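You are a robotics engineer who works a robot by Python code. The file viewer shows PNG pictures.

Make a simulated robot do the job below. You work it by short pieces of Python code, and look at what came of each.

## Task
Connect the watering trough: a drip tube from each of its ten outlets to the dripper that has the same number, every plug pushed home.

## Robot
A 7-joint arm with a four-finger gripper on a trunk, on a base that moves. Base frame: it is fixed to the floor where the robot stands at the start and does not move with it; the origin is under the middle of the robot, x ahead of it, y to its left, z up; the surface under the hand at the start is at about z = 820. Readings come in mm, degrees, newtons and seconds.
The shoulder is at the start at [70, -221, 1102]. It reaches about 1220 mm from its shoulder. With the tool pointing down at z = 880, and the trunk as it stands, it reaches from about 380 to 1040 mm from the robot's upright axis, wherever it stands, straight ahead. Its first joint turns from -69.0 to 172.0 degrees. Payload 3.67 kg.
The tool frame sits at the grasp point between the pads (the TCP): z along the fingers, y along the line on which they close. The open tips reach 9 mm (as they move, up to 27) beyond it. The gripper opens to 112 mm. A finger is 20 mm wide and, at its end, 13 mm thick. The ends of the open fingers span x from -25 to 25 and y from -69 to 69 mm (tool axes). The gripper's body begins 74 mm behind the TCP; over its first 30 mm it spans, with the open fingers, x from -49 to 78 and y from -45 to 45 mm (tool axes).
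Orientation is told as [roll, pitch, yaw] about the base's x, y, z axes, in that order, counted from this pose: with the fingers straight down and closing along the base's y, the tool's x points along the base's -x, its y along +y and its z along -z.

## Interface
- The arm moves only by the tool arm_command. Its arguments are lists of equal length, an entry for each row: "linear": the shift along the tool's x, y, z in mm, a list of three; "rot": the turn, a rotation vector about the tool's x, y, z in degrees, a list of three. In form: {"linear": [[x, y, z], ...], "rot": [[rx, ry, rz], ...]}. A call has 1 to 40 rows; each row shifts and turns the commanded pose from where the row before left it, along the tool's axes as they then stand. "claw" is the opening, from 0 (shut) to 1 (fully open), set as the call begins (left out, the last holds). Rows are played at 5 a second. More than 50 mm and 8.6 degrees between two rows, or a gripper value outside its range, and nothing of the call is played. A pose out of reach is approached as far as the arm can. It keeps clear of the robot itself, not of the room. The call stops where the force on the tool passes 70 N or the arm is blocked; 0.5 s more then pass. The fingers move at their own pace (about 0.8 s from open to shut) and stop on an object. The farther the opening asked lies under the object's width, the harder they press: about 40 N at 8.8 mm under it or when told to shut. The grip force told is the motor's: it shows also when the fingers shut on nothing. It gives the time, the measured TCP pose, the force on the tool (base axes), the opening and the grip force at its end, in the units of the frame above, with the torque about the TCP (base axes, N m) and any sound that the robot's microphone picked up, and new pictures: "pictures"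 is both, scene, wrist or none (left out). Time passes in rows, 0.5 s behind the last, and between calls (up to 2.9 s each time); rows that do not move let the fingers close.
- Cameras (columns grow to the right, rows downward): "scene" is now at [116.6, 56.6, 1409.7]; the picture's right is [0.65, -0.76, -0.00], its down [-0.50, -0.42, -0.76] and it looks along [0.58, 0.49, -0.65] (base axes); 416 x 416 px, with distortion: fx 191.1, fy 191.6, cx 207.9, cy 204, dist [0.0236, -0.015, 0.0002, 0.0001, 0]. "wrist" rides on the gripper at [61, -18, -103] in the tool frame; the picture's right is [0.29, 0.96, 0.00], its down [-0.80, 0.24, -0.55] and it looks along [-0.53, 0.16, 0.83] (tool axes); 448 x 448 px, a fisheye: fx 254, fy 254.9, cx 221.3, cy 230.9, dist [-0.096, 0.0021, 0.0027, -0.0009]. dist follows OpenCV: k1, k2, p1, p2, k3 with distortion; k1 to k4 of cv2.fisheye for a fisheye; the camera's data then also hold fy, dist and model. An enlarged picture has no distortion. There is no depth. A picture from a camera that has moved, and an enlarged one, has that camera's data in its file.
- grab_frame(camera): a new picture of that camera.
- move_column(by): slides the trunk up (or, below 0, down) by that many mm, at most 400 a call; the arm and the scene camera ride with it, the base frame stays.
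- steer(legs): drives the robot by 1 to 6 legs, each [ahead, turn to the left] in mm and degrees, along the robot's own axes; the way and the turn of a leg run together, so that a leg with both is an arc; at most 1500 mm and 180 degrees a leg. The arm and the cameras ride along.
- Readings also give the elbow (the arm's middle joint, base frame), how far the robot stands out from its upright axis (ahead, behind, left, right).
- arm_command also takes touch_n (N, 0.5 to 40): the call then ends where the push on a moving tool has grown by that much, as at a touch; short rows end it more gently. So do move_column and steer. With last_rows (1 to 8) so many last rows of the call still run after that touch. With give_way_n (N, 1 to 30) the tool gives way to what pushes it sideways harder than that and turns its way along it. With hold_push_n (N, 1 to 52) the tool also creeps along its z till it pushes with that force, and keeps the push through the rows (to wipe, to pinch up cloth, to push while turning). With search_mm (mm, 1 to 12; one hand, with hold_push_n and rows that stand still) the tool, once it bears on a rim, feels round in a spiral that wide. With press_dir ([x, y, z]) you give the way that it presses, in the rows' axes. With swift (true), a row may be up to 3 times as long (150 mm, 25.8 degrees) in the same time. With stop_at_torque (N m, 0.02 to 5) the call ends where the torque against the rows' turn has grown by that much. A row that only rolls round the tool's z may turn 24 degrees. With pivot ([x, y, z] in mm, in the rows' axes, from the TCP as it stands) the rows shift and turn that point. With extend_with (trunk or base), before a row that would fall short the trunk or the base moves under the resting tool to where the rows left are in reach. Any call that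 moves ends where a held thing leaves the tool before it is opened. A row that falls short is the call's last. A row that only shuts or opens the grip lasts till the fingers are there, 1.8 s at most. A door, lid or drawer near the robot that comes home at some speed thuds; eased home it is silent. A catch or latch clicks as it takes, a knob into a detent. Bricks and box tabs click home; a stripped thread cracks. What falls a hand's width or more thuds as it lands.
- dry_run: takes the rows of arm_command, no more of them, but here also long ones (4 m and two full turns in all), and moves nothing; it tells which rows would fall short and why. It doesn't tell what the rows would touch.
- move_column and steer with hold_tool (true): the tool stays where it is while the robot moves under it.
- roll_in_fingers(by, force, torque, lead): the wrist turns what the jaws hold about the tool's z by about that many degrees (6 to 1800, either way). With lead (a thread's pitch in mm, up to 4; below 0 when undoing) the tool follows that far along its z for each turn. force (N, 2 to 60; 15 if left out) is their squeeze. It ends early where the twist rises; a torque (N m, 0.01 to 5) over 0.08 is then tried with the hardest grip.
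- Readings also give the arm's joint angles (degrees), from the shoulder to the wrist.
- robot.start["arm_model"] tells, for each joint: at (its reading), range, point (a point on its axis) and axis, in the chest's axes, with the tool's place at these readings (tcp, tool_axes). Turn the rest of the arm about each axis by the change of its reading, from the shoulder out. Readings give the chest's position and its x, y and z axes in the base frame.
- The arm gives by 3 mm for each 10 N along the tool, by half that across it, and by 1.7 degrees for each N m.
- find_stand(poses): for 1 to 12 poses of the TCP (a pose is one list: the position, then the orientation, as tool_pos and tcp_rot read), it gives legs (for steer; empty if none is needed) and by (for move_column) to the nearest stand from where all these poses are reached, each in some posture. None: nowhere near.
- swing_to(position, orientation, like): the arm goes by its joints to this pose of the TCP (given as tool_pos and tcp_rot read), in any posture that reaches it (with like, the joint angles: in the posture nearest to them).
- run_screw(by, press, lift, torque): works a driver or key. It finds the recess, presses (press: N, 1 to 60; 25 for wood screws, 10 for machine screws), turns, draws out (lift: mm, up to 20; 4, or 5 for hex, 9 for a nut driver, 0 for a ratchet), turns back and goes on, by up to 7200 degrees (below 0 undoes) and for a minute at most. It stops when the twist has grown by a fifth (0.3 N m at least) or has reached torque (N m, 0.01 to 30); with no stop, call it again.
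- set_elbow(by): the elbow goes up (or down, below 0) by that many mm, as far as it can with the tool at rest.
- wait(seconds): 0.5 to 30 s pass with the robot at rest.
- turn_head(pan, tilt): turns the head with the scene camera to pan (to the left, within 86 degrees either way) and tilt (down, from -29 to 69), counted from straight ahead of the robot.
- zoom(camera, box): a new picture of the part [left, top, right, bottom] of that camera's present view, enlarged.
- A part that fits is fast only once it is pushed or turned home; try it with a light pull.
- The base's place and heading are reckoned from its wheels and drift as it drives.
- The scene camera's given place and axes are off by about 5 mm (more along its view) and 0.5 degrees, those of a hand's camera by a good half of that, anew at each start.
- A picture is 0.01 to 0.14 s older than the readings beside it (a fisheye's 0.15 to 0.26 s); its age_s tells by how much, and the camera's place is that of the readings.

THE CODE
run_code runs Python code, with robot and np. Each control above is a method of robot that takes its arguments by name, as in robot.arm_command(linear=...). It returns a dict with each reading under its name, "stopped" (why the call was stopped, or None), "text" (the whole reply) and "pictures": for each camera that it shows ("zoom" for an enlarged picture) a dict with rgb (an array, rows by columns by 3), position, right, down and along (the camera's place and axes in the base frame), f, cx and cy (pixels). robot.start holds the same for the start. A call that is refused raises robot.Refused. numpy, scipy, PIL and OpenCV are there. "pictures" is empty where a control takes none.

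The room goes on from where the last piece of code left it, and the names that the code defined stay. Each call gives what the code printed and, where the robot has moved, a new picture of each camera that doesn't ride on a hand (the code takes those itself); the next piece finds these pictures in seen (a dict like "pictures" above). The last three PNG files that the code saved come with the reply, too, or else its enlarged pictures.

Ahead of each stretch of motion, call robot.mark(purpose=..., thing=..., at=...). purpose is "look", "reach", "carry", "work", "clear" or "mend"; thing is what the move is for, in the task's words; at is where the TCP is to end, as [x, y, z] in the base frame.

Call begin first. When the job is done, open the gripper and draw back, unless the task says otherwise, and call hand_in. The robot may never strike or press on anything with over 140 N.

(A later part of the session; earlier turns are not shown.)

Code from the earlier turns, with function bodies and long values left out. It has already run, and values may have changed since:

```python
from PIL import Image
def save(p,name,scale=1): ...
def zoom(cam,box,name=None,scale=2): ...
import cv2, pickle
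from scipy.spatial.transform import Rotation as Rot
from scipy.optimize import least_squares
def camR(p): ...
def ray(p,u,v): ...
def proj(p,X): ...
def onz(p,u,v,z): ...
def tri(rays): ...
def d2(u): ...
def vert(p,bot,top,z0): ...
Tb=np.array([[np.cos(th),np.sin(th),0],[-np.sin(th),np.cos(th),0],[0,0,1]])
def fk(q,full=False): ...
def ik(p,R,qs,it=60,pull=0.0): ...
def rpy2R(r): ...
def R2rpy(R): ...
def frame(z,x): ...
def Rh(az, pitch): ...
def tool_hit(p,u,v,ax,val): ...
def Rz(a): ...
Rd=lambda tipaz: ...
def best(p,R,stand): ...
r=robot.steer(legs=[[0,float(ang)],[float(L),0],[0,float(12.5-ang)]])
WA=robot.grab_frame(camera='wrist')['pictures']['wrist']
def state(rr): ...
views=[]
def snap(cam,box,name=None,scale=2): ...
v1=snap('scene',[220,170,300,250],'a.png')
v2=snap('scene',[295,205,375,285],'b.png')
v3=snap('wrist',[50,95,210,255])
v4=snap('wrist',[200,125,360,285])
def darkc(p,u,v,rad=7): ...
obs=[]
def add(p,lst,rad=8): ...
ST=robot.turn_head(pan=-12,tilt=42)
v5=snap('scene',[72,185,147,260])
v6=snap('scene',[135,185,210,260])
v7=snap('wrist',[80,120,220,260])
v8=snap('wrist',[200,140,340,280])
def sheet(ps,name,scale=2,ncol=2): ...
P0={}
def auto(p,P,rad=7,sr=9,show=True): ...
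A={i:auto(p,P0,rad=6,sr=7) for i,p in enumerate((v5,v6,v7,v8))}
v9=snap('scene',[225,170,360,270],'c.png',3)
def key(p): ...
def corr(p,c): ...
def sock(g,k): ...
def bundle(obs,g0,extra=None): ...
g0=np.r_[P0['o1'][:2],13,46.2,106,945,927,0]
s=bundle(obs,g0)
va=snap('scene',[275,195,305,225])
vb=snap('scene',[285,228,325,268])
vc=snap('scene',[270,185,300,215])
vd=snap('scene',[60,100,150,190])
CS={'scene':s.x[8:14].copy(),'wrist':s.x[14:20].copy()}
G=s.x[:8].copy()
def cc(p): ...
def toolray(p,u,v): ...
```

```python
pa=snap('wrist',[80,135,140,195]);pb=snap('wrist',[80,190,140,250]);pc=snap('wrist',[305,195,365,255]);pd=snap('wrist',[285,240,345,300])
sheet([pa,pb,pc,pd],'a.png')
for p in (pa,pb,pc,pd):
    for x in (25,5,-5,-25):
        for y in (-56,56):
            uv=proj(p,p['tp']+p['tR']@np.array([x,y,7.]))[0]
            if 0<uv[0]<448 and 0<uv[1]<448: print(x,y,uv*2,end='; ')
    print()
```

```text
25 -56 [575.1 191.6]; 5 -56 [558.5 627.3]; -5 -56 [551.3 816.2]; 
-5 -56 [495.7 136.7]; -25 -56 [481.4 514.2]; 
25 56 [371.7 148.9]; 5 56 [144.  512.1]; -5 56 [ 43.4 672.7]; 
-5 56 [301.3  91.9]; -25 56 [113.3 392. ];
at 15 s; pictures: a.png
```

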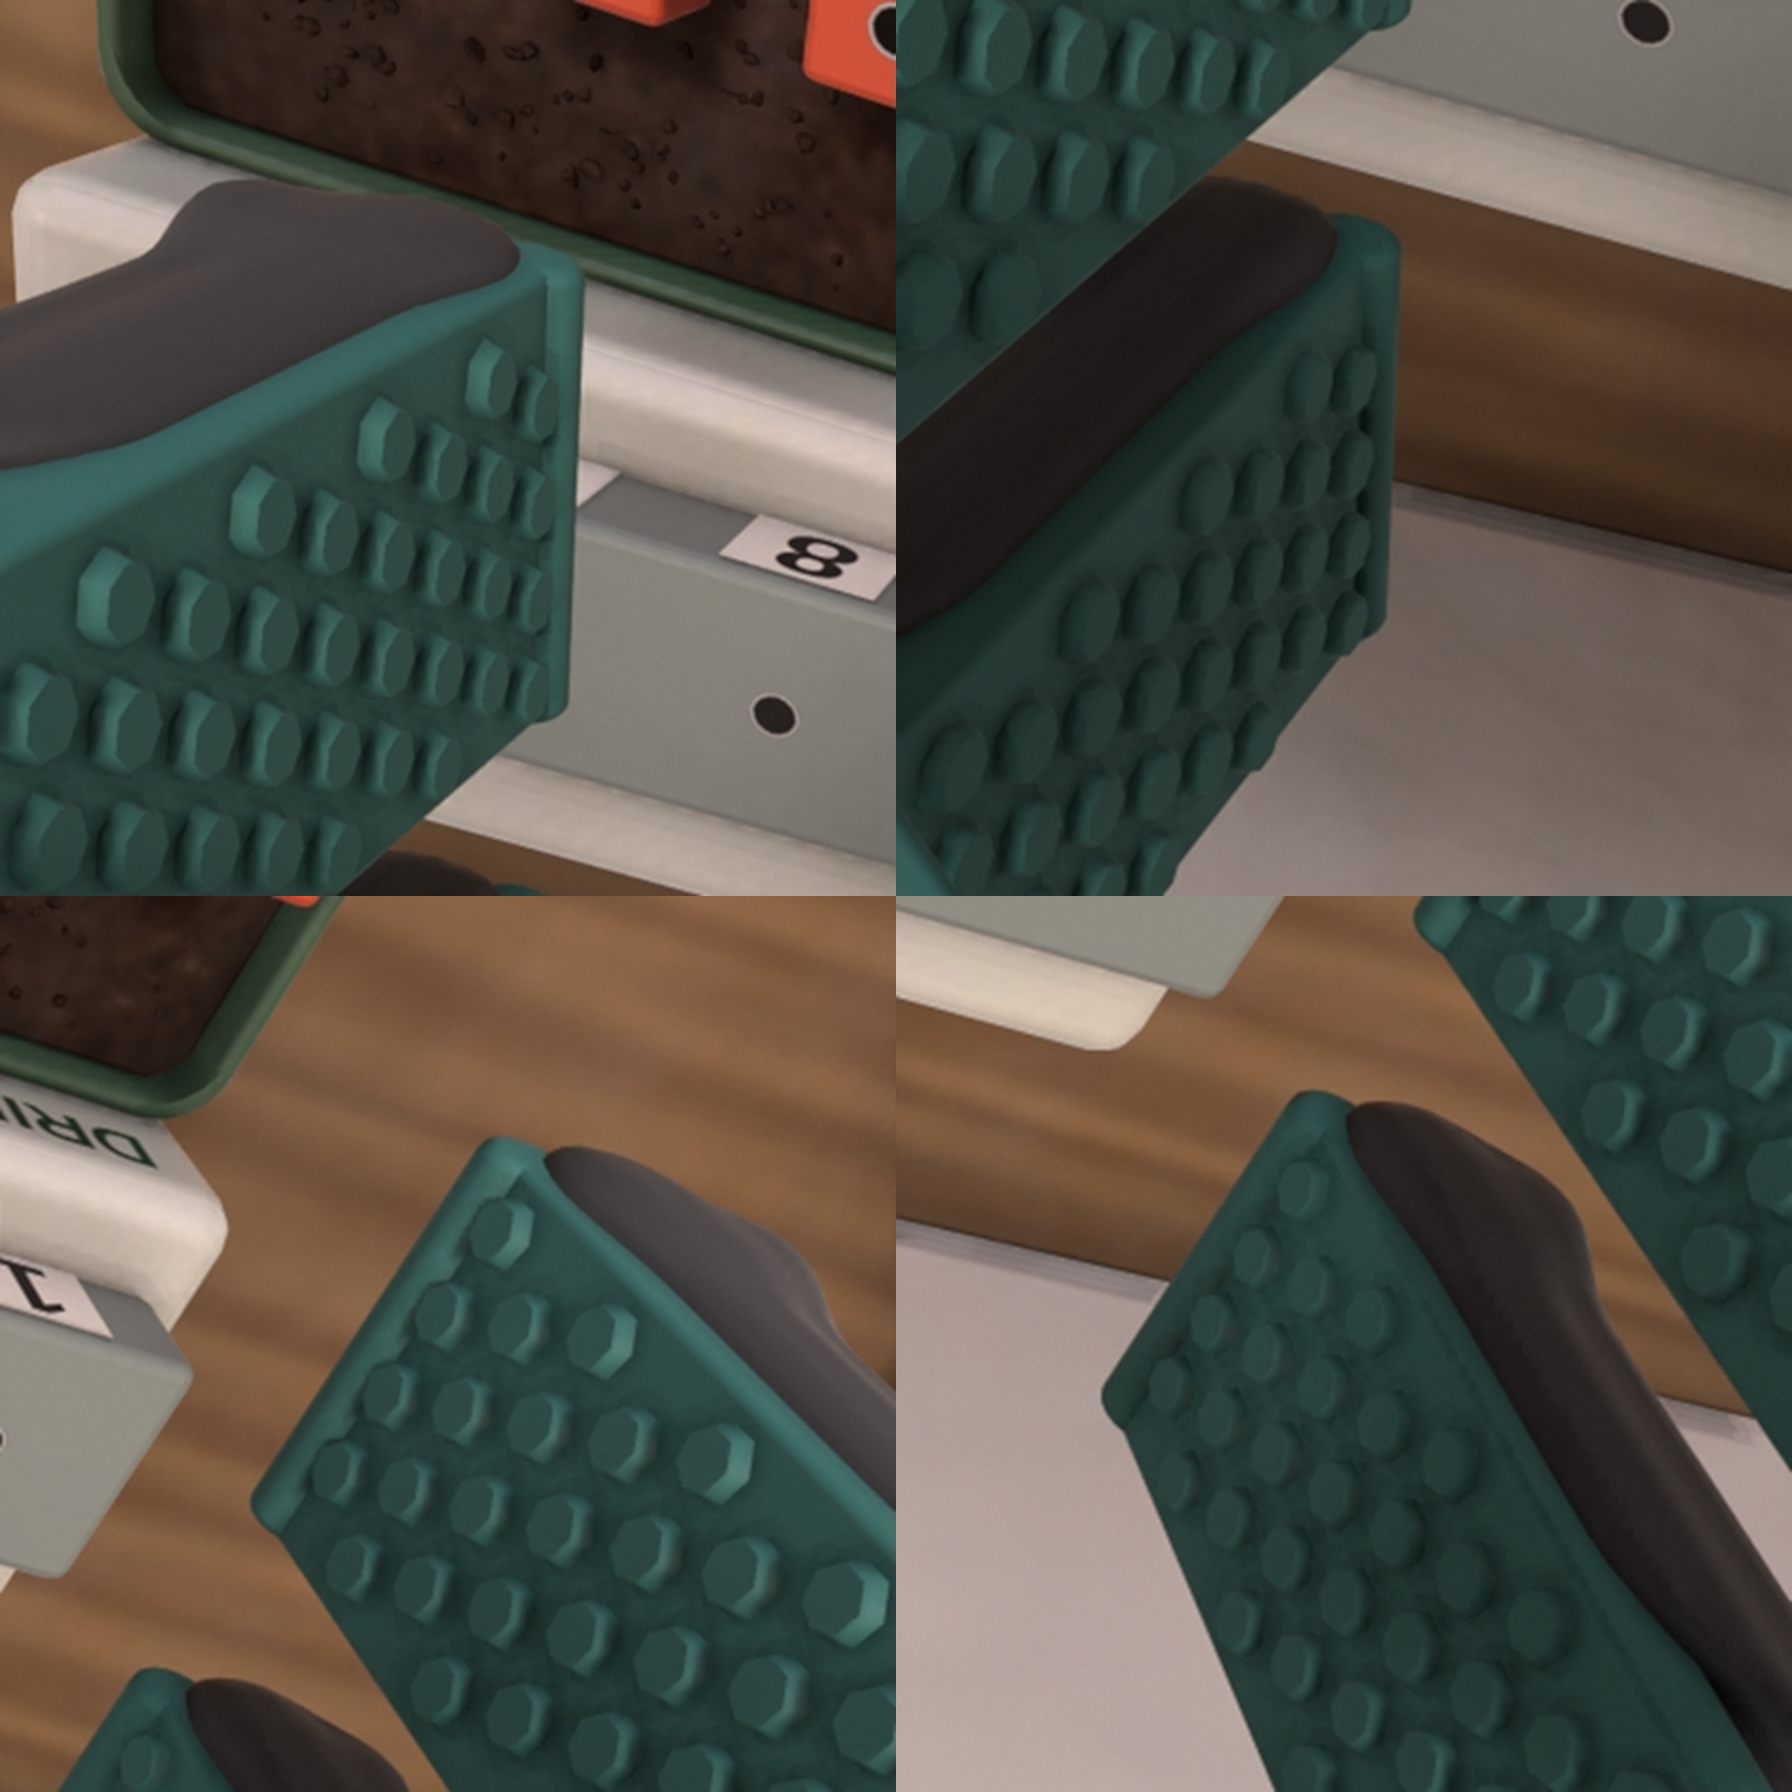

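```python
pads=[(pa,563,275,24,-1),(pa,550,703,6,-1),(pb,483,243,-6,-1),(pb,471,615,-24,-1),(pc,500,262,24,1),(pc,270,607,6,1),(pd,416,216,-6,1),(pd,224,501,-24,1)]
def padres(c,zt=8,yw=56.5):
    return np.array([proj(corr(p,c),p['tp']+p['tR']@np.array([x,sy*yw,zt]))[0]-[d2(u),d2(v)] for p,u,v,x,sy in pads])
for zt in (5,6.5,8):
    sp=least_squares(lambda c: np.r_[padres(c,zt).ravel()/2,c[:3]/4,(c[3:]-CS['wrist'][3:])/.15],np.zeros(6))
    print(zt,sp.x.round(2).tolist(),np.sqrt(np.mean(padres(sp.x,zt)**2)))
s=bundle(obs,G,extra=lambda x: padres(x[14:20],7.5).ravel()/4)
CS={'scene':s.x[8:14].copy(),'wrist':s.x[14:20].copy()};G=s.x[:8].copy()
print(padres(CS['wrist'],7.5))
TH=G[2];Q=Rz(TH)
def T(p): return np.array(p)@Q      # base -> trough-squared frame
def B(p): return np.array(p)@Q.T
for k in ('o1','o10','d1','d10'): print(k,T(sock(G,k)))
d3=lambda u:(u+.5)/3-.5
for k,(u,v) in {'A_r':(1073,801),'B_r':(1129,723),'D_r':(927,630),'C_r':(851,603),'E_r':(877,497),'F_r':(795,442),'G_r':(814,403),'H_r':(743,370),'I_r':(732,313),'Xn':(778,856),'Xf':(557,346),'A_l':(315,939),'C_l':(273,845),'B_l':(379,789),'D_l':(222,719),'E_l':(229,593),'F_l':(167,541),'G_l':(199,478),'H_l':(141,454),'I_l':(158,392)}.items(): print(k,T(onz(cc(v9),d3(u),d3(v),836)))
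for k,(u,v) in {'wall':(857,275),'wall2':(10,392),'edge':(10,1172),'edge2':(1240,925)}.items(): print(k,T(onz(cc(v9),d3(u),d3(v),822)))
print('trough',[(T(X),e) for X,e in [tri([ray(cc(v2),d2(668),d2(820)),ray(cc(v3),d2(168),d2(14)),ray(cc(v6),d2(1597-832),d2(642))]),tri([ray(cc(v2),d2(768),d2(565)),ray(cc(v3),d2(208),d2(410)),ray(cc(v6),d2(1552-832),d2(402))])]])
print('trough foot',T(tri([ray(cc(v1),d2(33),d2(512)),(tri([ray(cc(v1),d2(40),d2(385)),ray(cc(v4),d2(1778-896),d2(295))])[0],np.array([0,0,1.]))])[0]))
print('robot',T(ST['chest position']))
```

```text
5 [-2.7, -3.22, 4.05, 0.28, -0.03, 0.21] 3.419691210199233
6.5 [-2.7, -4.05, 5.29, 0.28, -0.03, 0.21] 3.419414909611157
8 [-2.7, -4.88, 6.54, 0.28, -0.03, 0.21] 3.4191502298039333
g [ 459.07 1176.51   12.55   46.03  102.55  944.12  924.01    0.01] 
 sd [0.74 0.64 0.08 0.08 0.2  0.67 0.66 0.05] 
scene [-0.12  0.36  0.8  -0.36 -0.05 -0.04] [0.57 0.91 0.78 0.07 0.06 0.06] 
wrist [-2.37 -4.64  6.1   0.24 -0.16  0.22] [0.23 0.26 0.26 0.1  0.08 0.07] 
rms px 0.11315229482878311
[[-1.   2.9]
 [-1.  -7.5]
 [ 0.1  7. ]
 [ 0.5 -4.7]
 [-0.5  1.2]
 [ 3.3 -3.4]
 [-3.6  3.1]
 [ 1.4 -2. ]]
o1 [ 703.8 1048.6  944.1]
o10 [703.8 634.4 944.1]
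d1 [ 601.3 1048.6  924. ]
d10 [601.3 634.4 924. ]
A_r [494.2  13.  836. ]
B_r [531.1 -45.5 836. ]
D_r [603.7  12.8 836. ]
C_r [627.9  39.7 836. ]
E_r [698.4 -21.8 836. ]
F_r [748.4  -3.4 836. ]
G_r [778.  -33.9 836. ]
H_r [813.5  -9.9 836. ]
I_r [866.2 -33.8 836. ]
Xn [490.5 165.  836. ]
Xf [854.8  88.4 836. ]
A_l [486.7 387.  836. ]
C_l [537.  387.4 836. ]
B_l [558.3 327.4 836. ]
D_l [611.8 385.6 836. ]
E_l [692.1 353.8 836. ]
F_l [735.  373.5 836. ]
G_l [779.9 340.4 836. ]
H_l [805.  366.1 836. ]
I_l [856.  339.8 836. ]
wall [ 905.3 -150.4  822. ]
wall2 [887.8 420.4 822. ]
edge [414.8 540.6 822. ]
edge2 [428.2 -27.4 822. ]
trough [(array([543.1, 602.4, 889. ]), [2.2399583164269647, 0.6278257570022359, 2.14371476596747]), (array([658. , 599.2, 886.7]), [1.265455718482141, 0.4114163305530119, 1.150042842734775])]
trough foot [ 543.3 1079.9  818.2]
robot [ -43.6  681.  1200.3]
at 15 s; pictures: none, as the robot has not moved
```

```python
from scipy.spatial.transform import Slerp
from scipy.interpolate import PchipInterpolator
def cur():
    p,R=state(ST);return T(p),Q.T@R
def rows_from(ps,Rs):
    lin=[];rot=[]
    for i in range(1,len(ps)):
        lin.append((Rs[i-1].T@(ps[i]-ps[i-1])).tolist());rot.append(np.degrees(Rot.from_matrix(Rs[i-1].T@Rs[i]).as_rotvec()).tolist())
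    return lin,rot
def plan(wps,v=42,w=7.5,start=None,ease=True,nmin=2):
    p0,Rr=start or cur();P=[p0]+[np.array(a,float) for a,_ in wps];Rs=[Rr]
    for _,R in wps: Rs.append(Rs[-1] if R is None else R)
    seg=[max(np.linalg.norm(P[i+1]-P[i])/v,np.degrees(Rot.from_matrix(Rs[i].T@Rs[i+1]).magnitude())/w,1e-3) for i in range(len(P)-1)]
    t=np.r_[0,np.cumsum(seg)];P=np.array(P)
    f=PchipInterpolator(t,P);sl=Slerp(t,Rot.from_matrix(Rs))
    tt=np.linspace(0,t[-1],400);pp=f(tt);RR=sl(tt)
    ds=np.maximum(np.linalg.norm(np.diff(pp,axis=0),axis=1)/v,np.degrees((RR[:-1].inv()*RR[1:]).magnitude())/w)+1e-9
    S=np.r_[0,np.cumsum(ds)];n=max(nmin,int(np.ceil(S[-1]+(1.2 if ease else 0))))
    wts=np.ones(n)
    if ease and n>=3: wts[0]=.5;wts[-1]=.3;wts[-2]=min(wts[-2],.85);wts=wts if wts.max()*S[-1]/wts.sum()<1.12 else np.r_[wts[0],1,wts[1:]]
    u=np.r_[0,np.cumsum(wts)]/wts.sum()*S[-1];tu=np.clip(np.interp(u,S,tt),0,t[-1])
    return f(tu),sl(tu).as_matrix()
def brief(rr):
    p,R=cur();print(f"t={rr['t']} pos={p} z={np.round(R[:,2],2).tolist()} F={T(rr['ft_force'])} w={rr['grip_width']} gf={rr['gripper_force']} q={np.round(rr['joint angles']).astype(int).tolist()} stop={rr['stopped']}")
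    known=('t:','tool_pos','tcp_rot','ft_force','ft_torque','grip_width','gripper_force','joint angles','elbow','trunk travel','robot x','stands out','chest','head pan')
    ex=[l for l in rr['text'].split('\n') if not l.startswith(known)]
    if ex: print('   ',ex)
def run(lin,rot,**kw):
    global ST
    for i in range(0,len(lin),40):
        ST=robot.arm_command(linear=lin[i:i+40],rot=rot[i:i+40],**kw);brief(ST)
        if ST['stopped']:break
    return ST
def go(wps,v=42,w=7.5,hold=0,ease=True,nmin=2,**kw):
    lin,rot=rows_from(*plan(wps,v,w,ease=ease,nmin=nmin));return run(lin+[[0,0,0]]*hold,rot+[[0,0,0]]*hold,**kw)
def dry(wps):
    p0,Rr=cur();ps=[p0]+[np.array(a,float) for a,_ in wps];Rs=[Rr]
    for _,R in wps: Rs.append(Rs[-1] if R is None else R)
    lin,rot=rows_from(ps,Rs);rr=robot.dry_run(linear=lin,rot=rot);print(rr['text']);return rr
def mark(purpose,thing,at): robot.mark(purpose=purpose,thing=thing,at=[float(a) for a in B(at)])
rr=dry([((698,-5,920),Rd(-90)),((698,-5,856),None),((690,150,1050),Rh(90,55)),((600,500,1200),Rh(90,10)),((470,950,1150),Rh(90,0)),((704,1028,975),Rh(80,0)),((690,950,1040),Rh(70,15)),((470,1030,930),Rd(180)),((470,1030,850),None),((520,1010,1020),Rh(0,30)),((580,1002,955),Rh(10,0))])
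print(rr.keys())
```

```text
every row is in reach
dict_keys(['stopped', 'text', 'every row is in reach', 'pictures'])
at 15 s; pictures: scene
```

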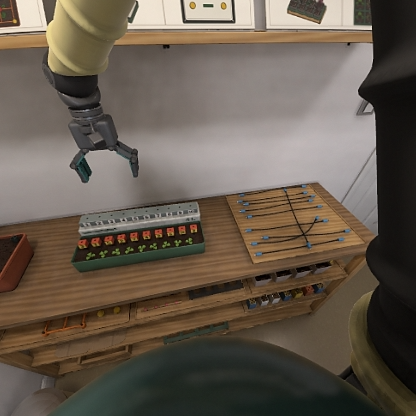

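```python
mark('reach','drip tube 1, outlet plug',(698,-1,856))
go([((630,400,1090),Rd(-125)),((698,-1,915),Rd(-90))],claw=0.27,v=45)
def wsnap(name=None):
    p=robot.grab_frame(camera='wrist')['pictures']['wrist'];p['cam']='wrist';p['tp'],p['tR']=state(ST)
    if name: save(p,name,2)
    return p
def ssnap(name=None):
    p=robot.grab_frame(camera='scene')['pictures']['scene'];p['cam']='scene';p['tp'],p['tR']=state(ST)
    if name: save(p,name,2)
    return p
def look(cam,X,size,name=None,scale=2):
    p=wsnap() if cam=='wrist' else ssnap();u,v=proj(cc(p),B(X))[0];N=p['rgb'].shape[0];h=size/2
    u=np.clip(u,h,N-h);v=np.clip(v,h,N-h)
    return snap(cam,[u-h,v-h,u+h,v+h],name,scale)
ST=robot.wait(seconds=0.5);brief(ST)
w1=wsnap('a.png');h1=look('wrist',(698,-22,834),70,'b.png');g1=look('scene',(698,-10,930),70,'c.png')
```

```text
t=22.1 pos=[697.3   0.3 914.1] z=[-0.0, 0.0, -1.0] F=[ 0.3  0.2 -0.8] w=29.8 gf=0.1 q=[130, 31, -21, 81, -3, -43, 57] stop=None
    ["joints allow a turn about the tool's z of: [150.0, -260.0]"]
t=22.6 pos=[697.2   0.6 914.5] z=[-0.0, 0.0, -1.0] F=[ 0.1 -0.1 -0.4] w=29.8 gf=0.0 q=[130, 31, -21, 81, -3, -43, 57] stop=None
    ['mean force: [-0.11, -0.01, 0.01]']
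at 23 s; pictures: scene, a.png, b.png, c.png
```

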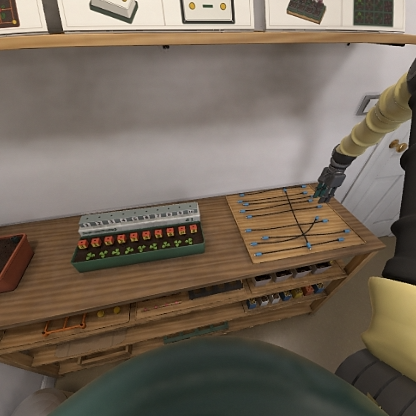

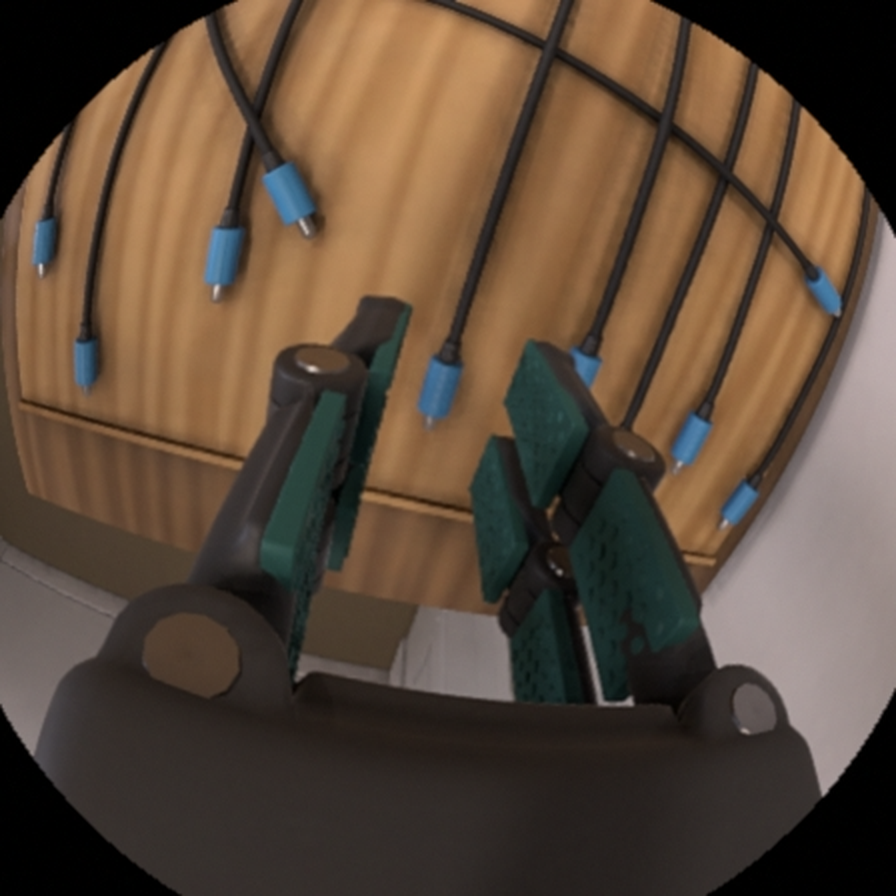

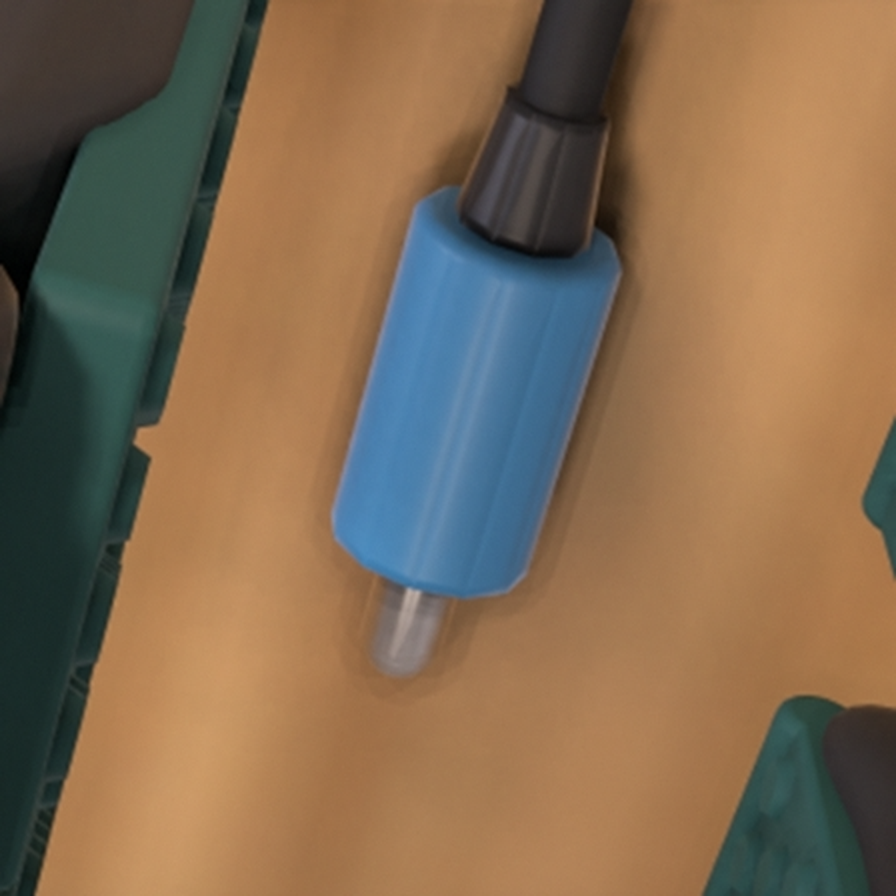

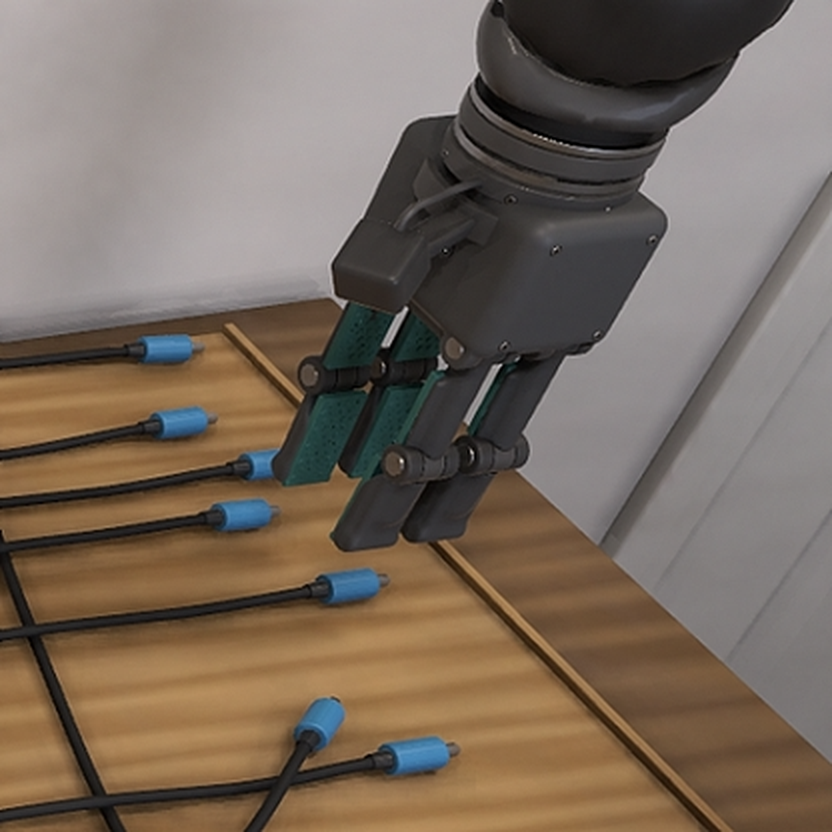

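```python
PL,PR=22.5,6.8
def bluemask(p,up=2):
    a=cv2.resize(p['rgb'],None,fx=up,fy=up,interpolation=cv2.INTER_CUBIC).astype(float)
    r,g,b=a[...,0],a[...,1],a[...,2]
    return ((b-r>0.16*(b+r)+3)&(b>g*1.08)&(b>45)).astype(np.uint8),a
def contour(p,X=None,uv=None,up=2,drop_green=True):
    m,a=bluemask(p,up);m=cv2.morphologyEx(m,cv2.MORPH_OPEN,np.ones((3,3),np.uint8))
    n,lab,st,cen=cv2.connectedComponentsWithStats(m)
    if uv is None: uv=proj(cc(p),B(X))[0]
    c=[i for i in range(1,n) if st[i,4]>60]
    if not c: return None
    l=min(c,key=lambda i:np.linalg.norm(cen[i]/up-uv)-.3*np.sqrt(st[i,4])/up)
    cs,_=cv2.findContours((lab==l).astype(np.uint8),cv2.RETR_EXTERNAL,cv2.CHAIN_APPROX_NONE);P=max(cs,key=len)[:,0,:]
    hull=cv2.convexHull(P)
    keep=np.array([cv2.pointPolygonTest(hull,(float(x),float(y)),True)<2.0 for x,y in P])
    H,W=m.shape;keep&=(P[:,0]>2)&(P[:,1]>2)&(P[:,0]<W-3)&(P[:,1]<H-3)
    if drop_green:
        r,g,b=a[...,0],a[...,1],a[...,2];gr=((g>r*1.25)&(g>b*.97)&(g<150)).astype(np.uint8)
        gr=cv2.morphologyEx(gr,cv2.MORPH_OPEN,np.ones((5,5),np.uint8));gr=cv2.dilate(gr,np.ones((11,11),np.uint8));keep&=gr[P[:,1],P[:,0]]==0
    P=P[keep];P=P[::max(1,len(P)//150)]
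    return (P+.5)/up-.5
def axdir(az,el): a,e=np.radians([az,el]);return np.array([np.cos(a)*np.cos(e),np.sin(a)*np.cos(e),np.sin(e)])
def cylpts(c,a,L,r,n=32):
    u=np.cross(a,[0.3,0.5,0.81]);u/=np.linalg.norm(u);v=np.cross(a,u);t=np.linspace(0,2*np.pi,n,endpoint=False)
    ring=np.outer(np.cos(t),u)+np.outer(np.sin(t),v)
    return np.vstack([c+a*L/2*sg+ring*r for sg in(-1,1)])
from scipy.spatial import ConvexHull
def silres(p,C,pts):
    E=ConvexHull(proj(cc(p),B(pts))).equations
    return (C@E[:,:2].T+E[:,2]).max(1)+0.25
def fitplug(ps,c0,az0,el0=0,z=None,el=None,dims=False,draw=None,zsd=.3,elsd=1.5):
    Cs=[contour(p,c0) for p in ps]
    def res(x):
        L,r=(x[5],x[6]) if dims else (PL,PR);pts=cylpts(x[:3],axdir(x[3],x[4]),L,r);o=[]
        off=x[-2*len(ps):].reshape(-1,2)
        for p,C,f in zip(ps,Cs,off):
            o+=list(silres(p,C+f,pts)/.6*np.sqrt(30/len(C)));o+=list(f/(.3 if p['cam']=='wrist' else 1.2))
        if z is not None:o.append((x[2]-z)/zsd)
        if el is not None:o.append((x[4]-el)/elsd)
        return np.array(o)
    x0=np.r_[c0,az0,el0,[PL,PR] if dims else [],np.zeros(2*len(ps))].astype(float)
    for p,C in list(zip(ps,Cs))[:1]:
        o,d=ray(cc(p),*(C.min(0)+C.max(0))/2);o,d=T(o),T(d);x0[:3]=o+d*((x0[:3]-o)@d)
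    s=least_squares(res,x0,x_scale=np.r_[1,1,1,4,4,np.ones(len(x0)-5)]);s=least_squares(res,s.x,loss='cauchy',f_scale=.7)
    x=s.x;L,r=(x[5],x[6]) if dims else (PL,PR);pts=cylpts(x[:3],axdir(x[3],x[4]),L,r)
    print('plug',x[:3],'az,el',x[3:5],('dims',x[5:7].round(2).tolist()) if dims else '','off',x[-2*len(ps):],'med',[round(float(np.median(np.abs(silres(p,C+f,pts)))),2) for p,C,f in zip(ps,Cs,x[-2*len(ps):].reshape(-1,2))])
    if draw:
        ims=[]
        for p,C in zip(ps,Cs):
            im=p['rgb'].copy();uv=proj(cc(p),B(pts));cv2.polylines(im,[np.round(uv[ConvexHull(uv).vertices]*8).astype(np.int32)],True,(255,0,0),1,cv2.LINE_AA,3)
            for k in (0,10): 
                t=proj(cc(p),B(x[:3]+axdir(x[3],x[4])*(L/2+k)))[0];cv2.circle(im,tuple(np.round(t).astype(int)),2,(255,255,0),-1)
            ims.append({'rgb':im})
        sheet(ims,draw,1.5)
    return x[:3].copy(),x[3],x[4]
s1=look('scene',(698,-22,834),30)
c,az,el=fitplug([h1,s1],(698,-22,834),-90,dims=True,el=0,draw='a.png')
for k,X,a in (('D',(603.7,12.8,834),-90),('C',(627.9,39.7,834),-55),('G',(778,-34,834),-90),('B',(531,-45,834),-90)):
    fitplug([look('wrist',X,60),look('scene',X,30)],X,a,dims=True,el=0)
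# finger tips and body corners from the scene view
for k,(u,v,ax,val) in {'tip+y x25':(283,486,1,15),'tip+y x5':(328,482,1,15),'tip-y x25':(333,545,1,-16),'screwN':(555,251,1,-39),'screwF':(652,240,1,-39),'bodyR':(668,232,1,-37),'screwNb':(505,346,1,-39),'screwFb':(597,334,1,-39)}.items():
    o,d=toolray(g1,d2(u),d2(v));print(k,o+d*(val-o[ax])/d[ax])
for k,(u,v) in {'R25':(531,341),'R5':(504,402),'R-5':(492,437),'R-25':(470,489),'L25':(411,307)}.items():
    o,d=toolray(w1,d2(u),d2(v));print(k,[o+d*(z-o[2])/d[2] for z in (24,27)])
```

```text
plug [697.8 -16.8 835. ] az,el [-88.6  -1. ] ('dims', [20.97, 6.11]) off [ 0.   0.  -6.9  2.5] med [0.17, 0.18]
plug [603.3  15.  832.1] az,el [-89.8   0.1] ('dims', [21.37, 6.12]) off [ 0.   0.  -6.4  8.4] med [0.27, 0.21]
plug [625.8  43.  836.2] az,el [-52.   -4.7] ('dims', [21.66, 6.02]) off [-0.   0.  -6.   0.5] med [0.18, 0.26]
Traceback (most recent call last):
  File "code19", line 59, in <module>
    fitplug([look('wrist',X,60),look('scene',X,30)],X,a,dims=True,el=0)
    ~~~~~~~^^^^^^^^^^^^^^^^^^^^^^^^^^^^^^^^^^^^^^^^^^^^^^^^^^^^^^^^^^^^
  File "code19", line 43, in fitplug
    o,d=ray(cc(p),*(C.min(0)+C.max(0))/2);o,d=T(o),T(d);x0[:3]=o+d*((x0[:3]-o)@d)
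                    ^^^^^
AttributeError: 'NoneType' object has no attribute 'min'
at 23 s; pictures: a.png
```

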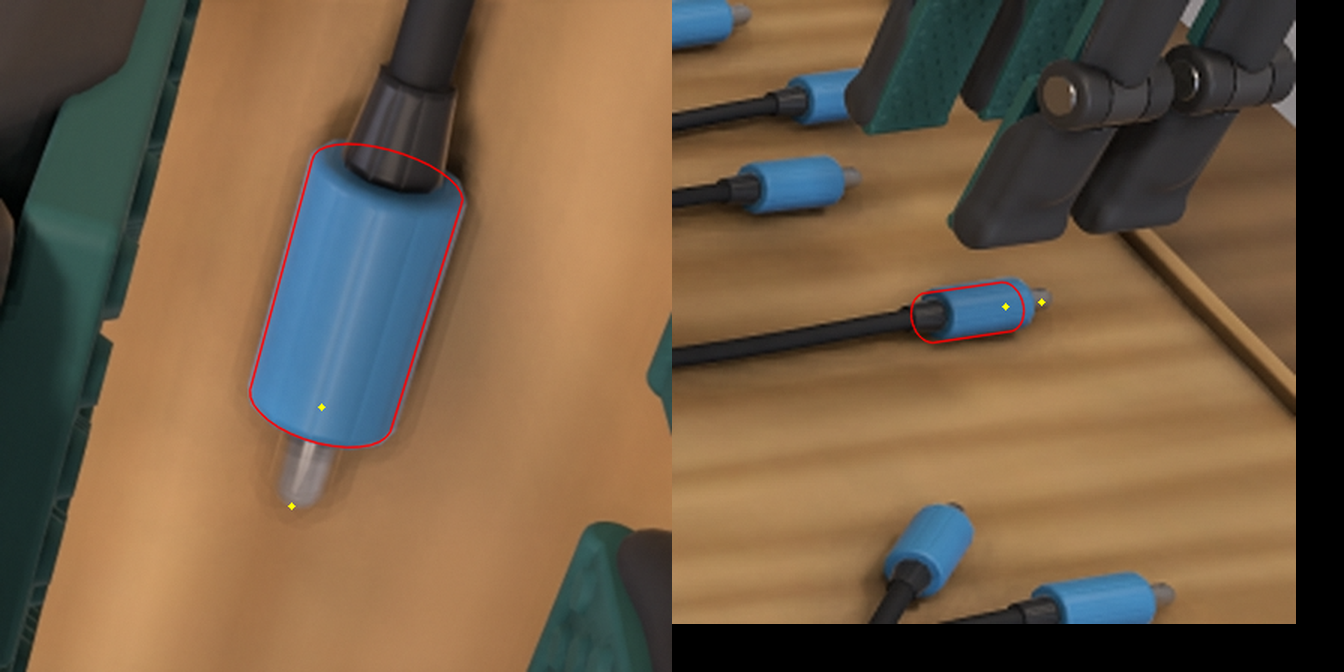

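```python
for k,(u,v,ax,val) in {'tip+y x25':(283,486,1,15),'tip+y x5':(328,482,1,15),'tip-y x25':(333,545,1,-16),'screwN':(555,251,1,-39),'screwF':(652,240,1,-39),'bodyR':(668,232,1,-37),'screwNb':(505,346,1,-39),'screwFb':(597,334,1,-39)}.items():
    o,d=toolray(g1,d2(u),d2(v));print(k,o+d*(val-o[ax])/d[ax])
for k,(u,v) in {'R25':(531,341),'R5':(504,402),'R-5':(492,437),'R-25':(470,489),'L25':(411,307)}.items():
    o,d=toolray(w1,d2(u),d2(v));print(k,[o+d*(z-o[2])/d[2] for z in (24,27)])
PL,PR=22,6.35
c,az,el=fitplug([h1],(698,-22,834),-90,el=0)
c=np.array([698.,-19,830]);R=Rd(-88.6);tgt=c-R@np.array([-19,0,0.])
mark('reach','drip tube 1, outlet plug',(*tgt[:2],852))
go([((*tgt[:2],866),R)],v=20)
go([((*tgt[:2],842),R)],v=2.5,ease=False,touch_n=3)
h2=look('wrist',c,110,'a.png');g2=look('scene',c,36,'b.png')
```

```text
tip+y x25 [21.9 15.  28. ]
tip+y x5 [ 0.9 15.  29. ]
tip-y x25 [ 16.5 -16.   34.4]
screwN [  12.3  -39.  -125.3]
screwF [ -26.3  -39.  -125.3]
bodyR [ -33.6  -37.  -126.5]
screwNb [ 11.8 -39.  -83.3]
screwFb [-25.7 -39.  -83.7]
R25 [array([26.4, 11.5, 24. ]), array([25.5, 12.3, 27. ])]
R5 [array([ 8.2, 10.7, 24. ]), array([ 6.8, 11.5, 27. ])]
R-5 [array([-2.8, 11.1, 24. ]), array([-4.4, 11.9, 27. ])]
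R-25 [array([-21.1,  10.8,  24. ]), array([-23.1,  11.6,  27. ])]
L25 [array([ 26.2, -19.3,  24. ]), array([ 25.3, -19.3,  27. ])]
plug [698.7 -20.  827.9] az,el [-88.3  -3.3]  off [-0.  0.] med [0.19]
t=24.3 pos=[698.5   1.2 866.2] z=[0.0, 0.0, -1.0] F=[ 0.5  0.3 -0.3] w=29.8 gf=0.0 q=[126, 33, -18, 80, -4, -40, 57] stop=None
    ["joints allow a turn about the tool's z of: [150.0, -260.0]"]
t=26.1 pos=[696.    0.6 856. ] z=[0.0, 0.0, -1.0] F=[ 0.1  0.1 -0.2] w=29.8 gf=0.1 q=[126, 33, -18, 80, -4, -40, 56] stop=stopped in row 6: the force on the tool changed by as much as was asked; the commanded pose now lies on the row's line, as far along as the tool got
    ["joints allow a turn about the tool's z of: [150.0, -260.0]", "stopped in row 6: the force on the tool changed by as much as was asked; the commanded pose now lies on the row's line, as far along as the tool got"]
at 26 s; pictures: scene, a.png, b.png
```

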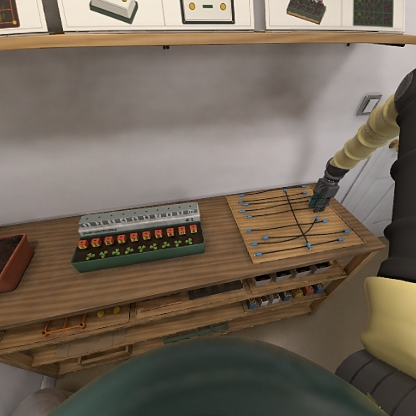

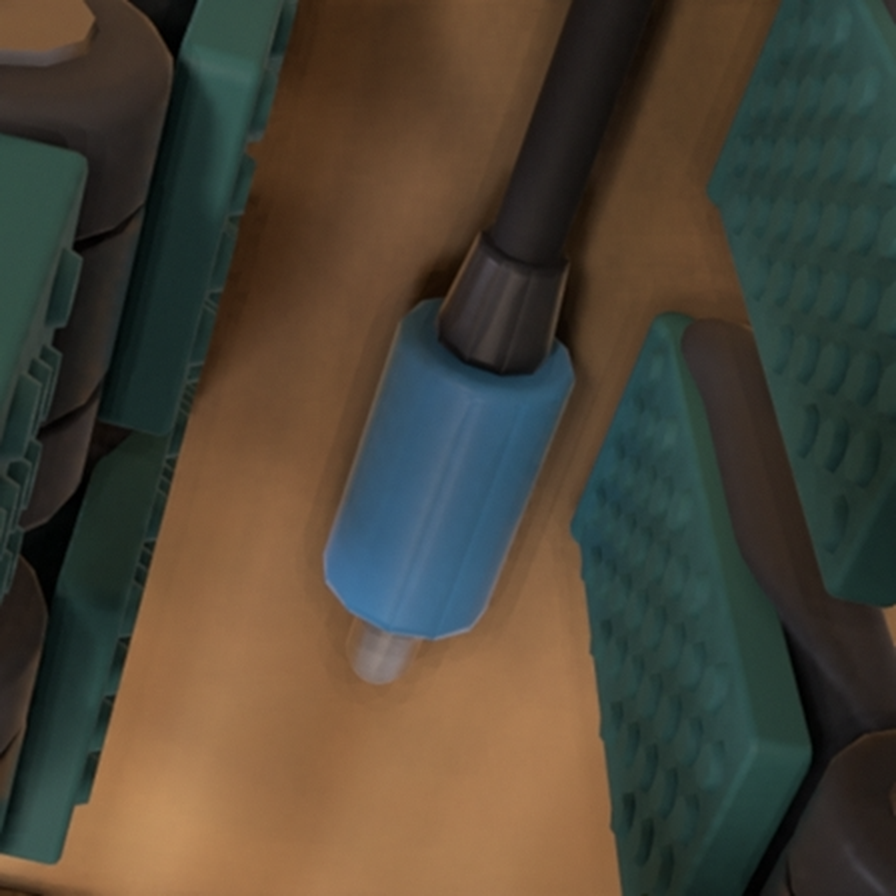

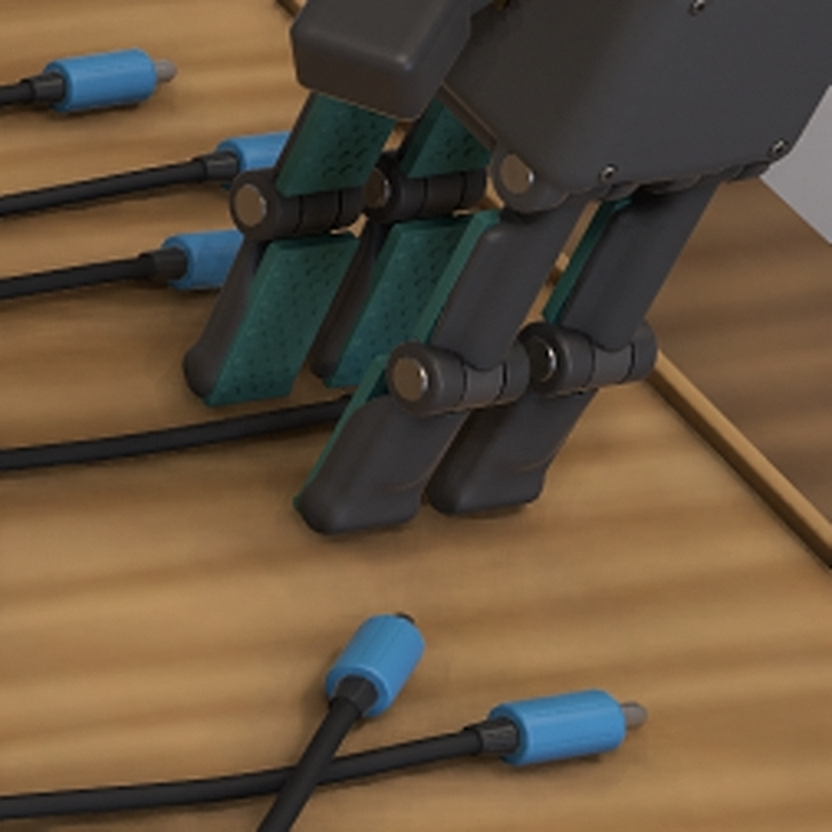

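```python
w2=wsnap('a.png')
def rawray(p,u,v,c=np.zeros(6)):
    o,d=ray(corr(p,c),u,v);return p['tR'].T@(o-p['tp']),p['tR'].T@d
for cal in (np.zeros(6),CS['wrist']):
  print('cal',cal)
  for k,(p,u,v,xv) in {'pinL':(w1,191,654,27),'pinR':(w1,754,708,27),'kneeL':(w1,318,359,26),'kneeR':(w1,629,443,26),'open kneeL':(WA,68,360,26),'open kneeR':(WA,803,547,26)}.items():
    o,d=rawray(p,d2(u),d2(v),cal);print(k,o+d*(xv-o[0])/d[0])
  for k,(p,u,v,xv) in {'R25':(w1,531,341,25),'R5':(w1,504,402,5),'R-5':(w1,492,437,-5),'R-25':(w1,470,489,-25),'L25':(w1,411,307,25),'h2 R5':(h2,709,195,5.3),'h2 R-5':(h2,657,315,-5.3),'h2 R-25':(h2,571,530,-24.7)}.items():
    o,d=rawray(p,d2(u),d2(v),cal);print(k,o+d*(xv-o[0])/d[0])
c,az,el=fitplug([h2,h1],(698,-20,834),-90,el=0,dims=True)
print(cur()[1].T@(c-cur()[0]))
print(h2['position'],h2['tp']+h2['tR']@np.array([61,-18,-103]),h1['position'],h1['tp']+h1['tR']@np.array([61,-18,-103]),v7['position'],v7['tp']+v7['tR']@np.array([61,-18,-103]))
for p in (h1,h2,v7,w1,WA): print((p['tR'].T@camR(p)).T.round(4).tolist(),(p['tR'].T@(p['position']-p['tp'])).round(2).tolist())
```

```text
cal [0. 0. 0. 0. 0. 0.]
pinL [ 27.  -28.9 -83.4]
pinR [ 27.   27.9 -83.2]
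kneeL [ 26.  -30.  -26.2]
kneeR [ 26.   27.8 -25.2]
open kneeL [ 26.  -68.7 -46.2]
open kneeR [ 26.   70.3 -46.5]
R25 [25.  15.5 20.6]
R5 [ 5.  15.4 23. ]
R-5 [-5.  15.1 20. ]
R-25 [-25.   15.3  21.5]
L25 [ 25.  -16.5  19.5]
h2 R5 [ 5.3 15.1 17. ]
h2 R-5 [-5.3 15.3 18.5]
h2 R-25 [-24.7  15.3  18. ]
cal [-2.4 -4.6  6.1  0.2 -0.2  0.2]
pinL [ 27.  -31.5 -75.7]
pinR [ 27.   24.8 -75.5]
kneeL [ 26.  -32.7 -18.1]
kneeR [ 26.   24.9 -17.7]
open kneeL [ 26.  -71.7 -38.1]
open kneeR [ 26.   66.6 -39.3]
R25 [25.  12.8 28.8]
R5 [ 5.  12.6 31.2]
R-5 [-5.  12.3 28.1]
R-25 [-25.   12.4  29.7]
L25 [ 25.  -19.2  28.1]
h2 R5 [ 5.3 12.4 25.2]
h2 R-5 [-5.3 12.5 26.7]
h2 R-25 [-24.7  12.4  26.2]
plug [699.5 -22.8 821.5] az,el [-88.7  -2. ] ('dims', [22.8, 6.57]) off [  5.7 -22.   -0.    0. ] med [0.35, 0.25]
[-23.5   2.9  34.5]
[647.4 204.9 957.7] [646.7 206.6 959. ] [ 648.7  207.3 1016.2] [ 649.8  207.8 1017.5] [ 320.8  919.5 1326. ] [ 320.2  916.9 1325.6]
[[0.2877, 0.9578, -0.0016], [-0.7964, 0.2382, -0.5558], [-0.5319, 0.1611, 0.8313]] [60.75, -19.18, -101.67]
[[0.2858, 0.9583, 0.0001], [-0.798, 0.238, -0.5536], [-0.5306, 0.1582, 0.8328]] [59.15, -17.75, -101.73]
[[0.2883, 0.9575, -0.0005], [-0.7961, 0.2395, -0.5558], [-0.5321, 0.1606, 0.8314]] [59.8, -15.66, -103.4]
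[[0.2877, 0.9578, -0.0016], [-0.7964, 0.2382, -0.5558], [-0.5319, 0.1611, 0.8313]] [60.75, -19.18, -101.67]
[[0.2883, 0.9575, -0.0014], [-0.7964, 0.239, -0.5556], [-0.5317, 0.1613, 0.8314]] [60.44, -18.18, -102.39]
at 26 s; pictures: a.png
```

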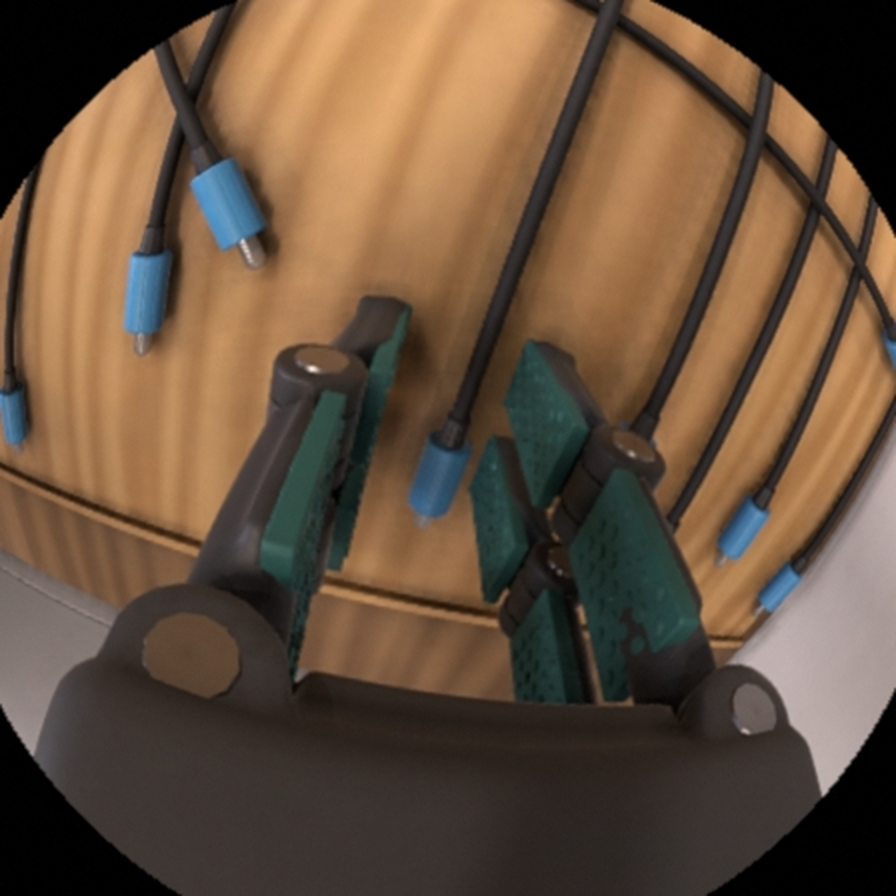

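```python
MP=np.array([61,-18.3,-103.]);al=np.array([-.5314,.1594,.832]);al/=np.linalg.norm(al);ri=np.array([.2873,.9578,0]);ri-=al*(ri@al);ri/=np.linalg.norm(ri);MR=np.stack([ri,np.cross(al,ri),al],1)
def fixtool(p):
    if p['cam']=='wrist':
        U,_,Vt=np.linalg.svd(camR(p));R=(U@Vt)@MR.T;p['tR']=R;p['tp']=np.array(p['position'])-R@MP
    return p
for p in views+[w1,w2,WA]: fixtool(p)
_snap=snap
def snap(cam,box,name=None,scale=2): return fixtool(_snap(cam,box,name,scale))
_wsnap=wsnap
def wsnap(name=None): return fixtool(_wsnap(name))
print(T(h2['tp']),T(w2['tp']),T(wsnap()['tp']),cur()[0],T(h1['tp']))
qa=snap('wrist',[235,160,295,220]);qb=snap('wrist',[220,205,280,265]);qc=snap('wrist',[170,135,230,195])
sheet([qa,qb,qc],'a.png',2,3)
print(robot.grab_frame(camera='wrist')['text'])
```

```text
[696.4  -1.1 854.6] [696.5  -1.  854.6] [696.5  -1.  854.6] [696.    0.6 856. ] [696.5   0.3 913.2]
taken
at 26 s; pictures: none, as the robot has not moved
```

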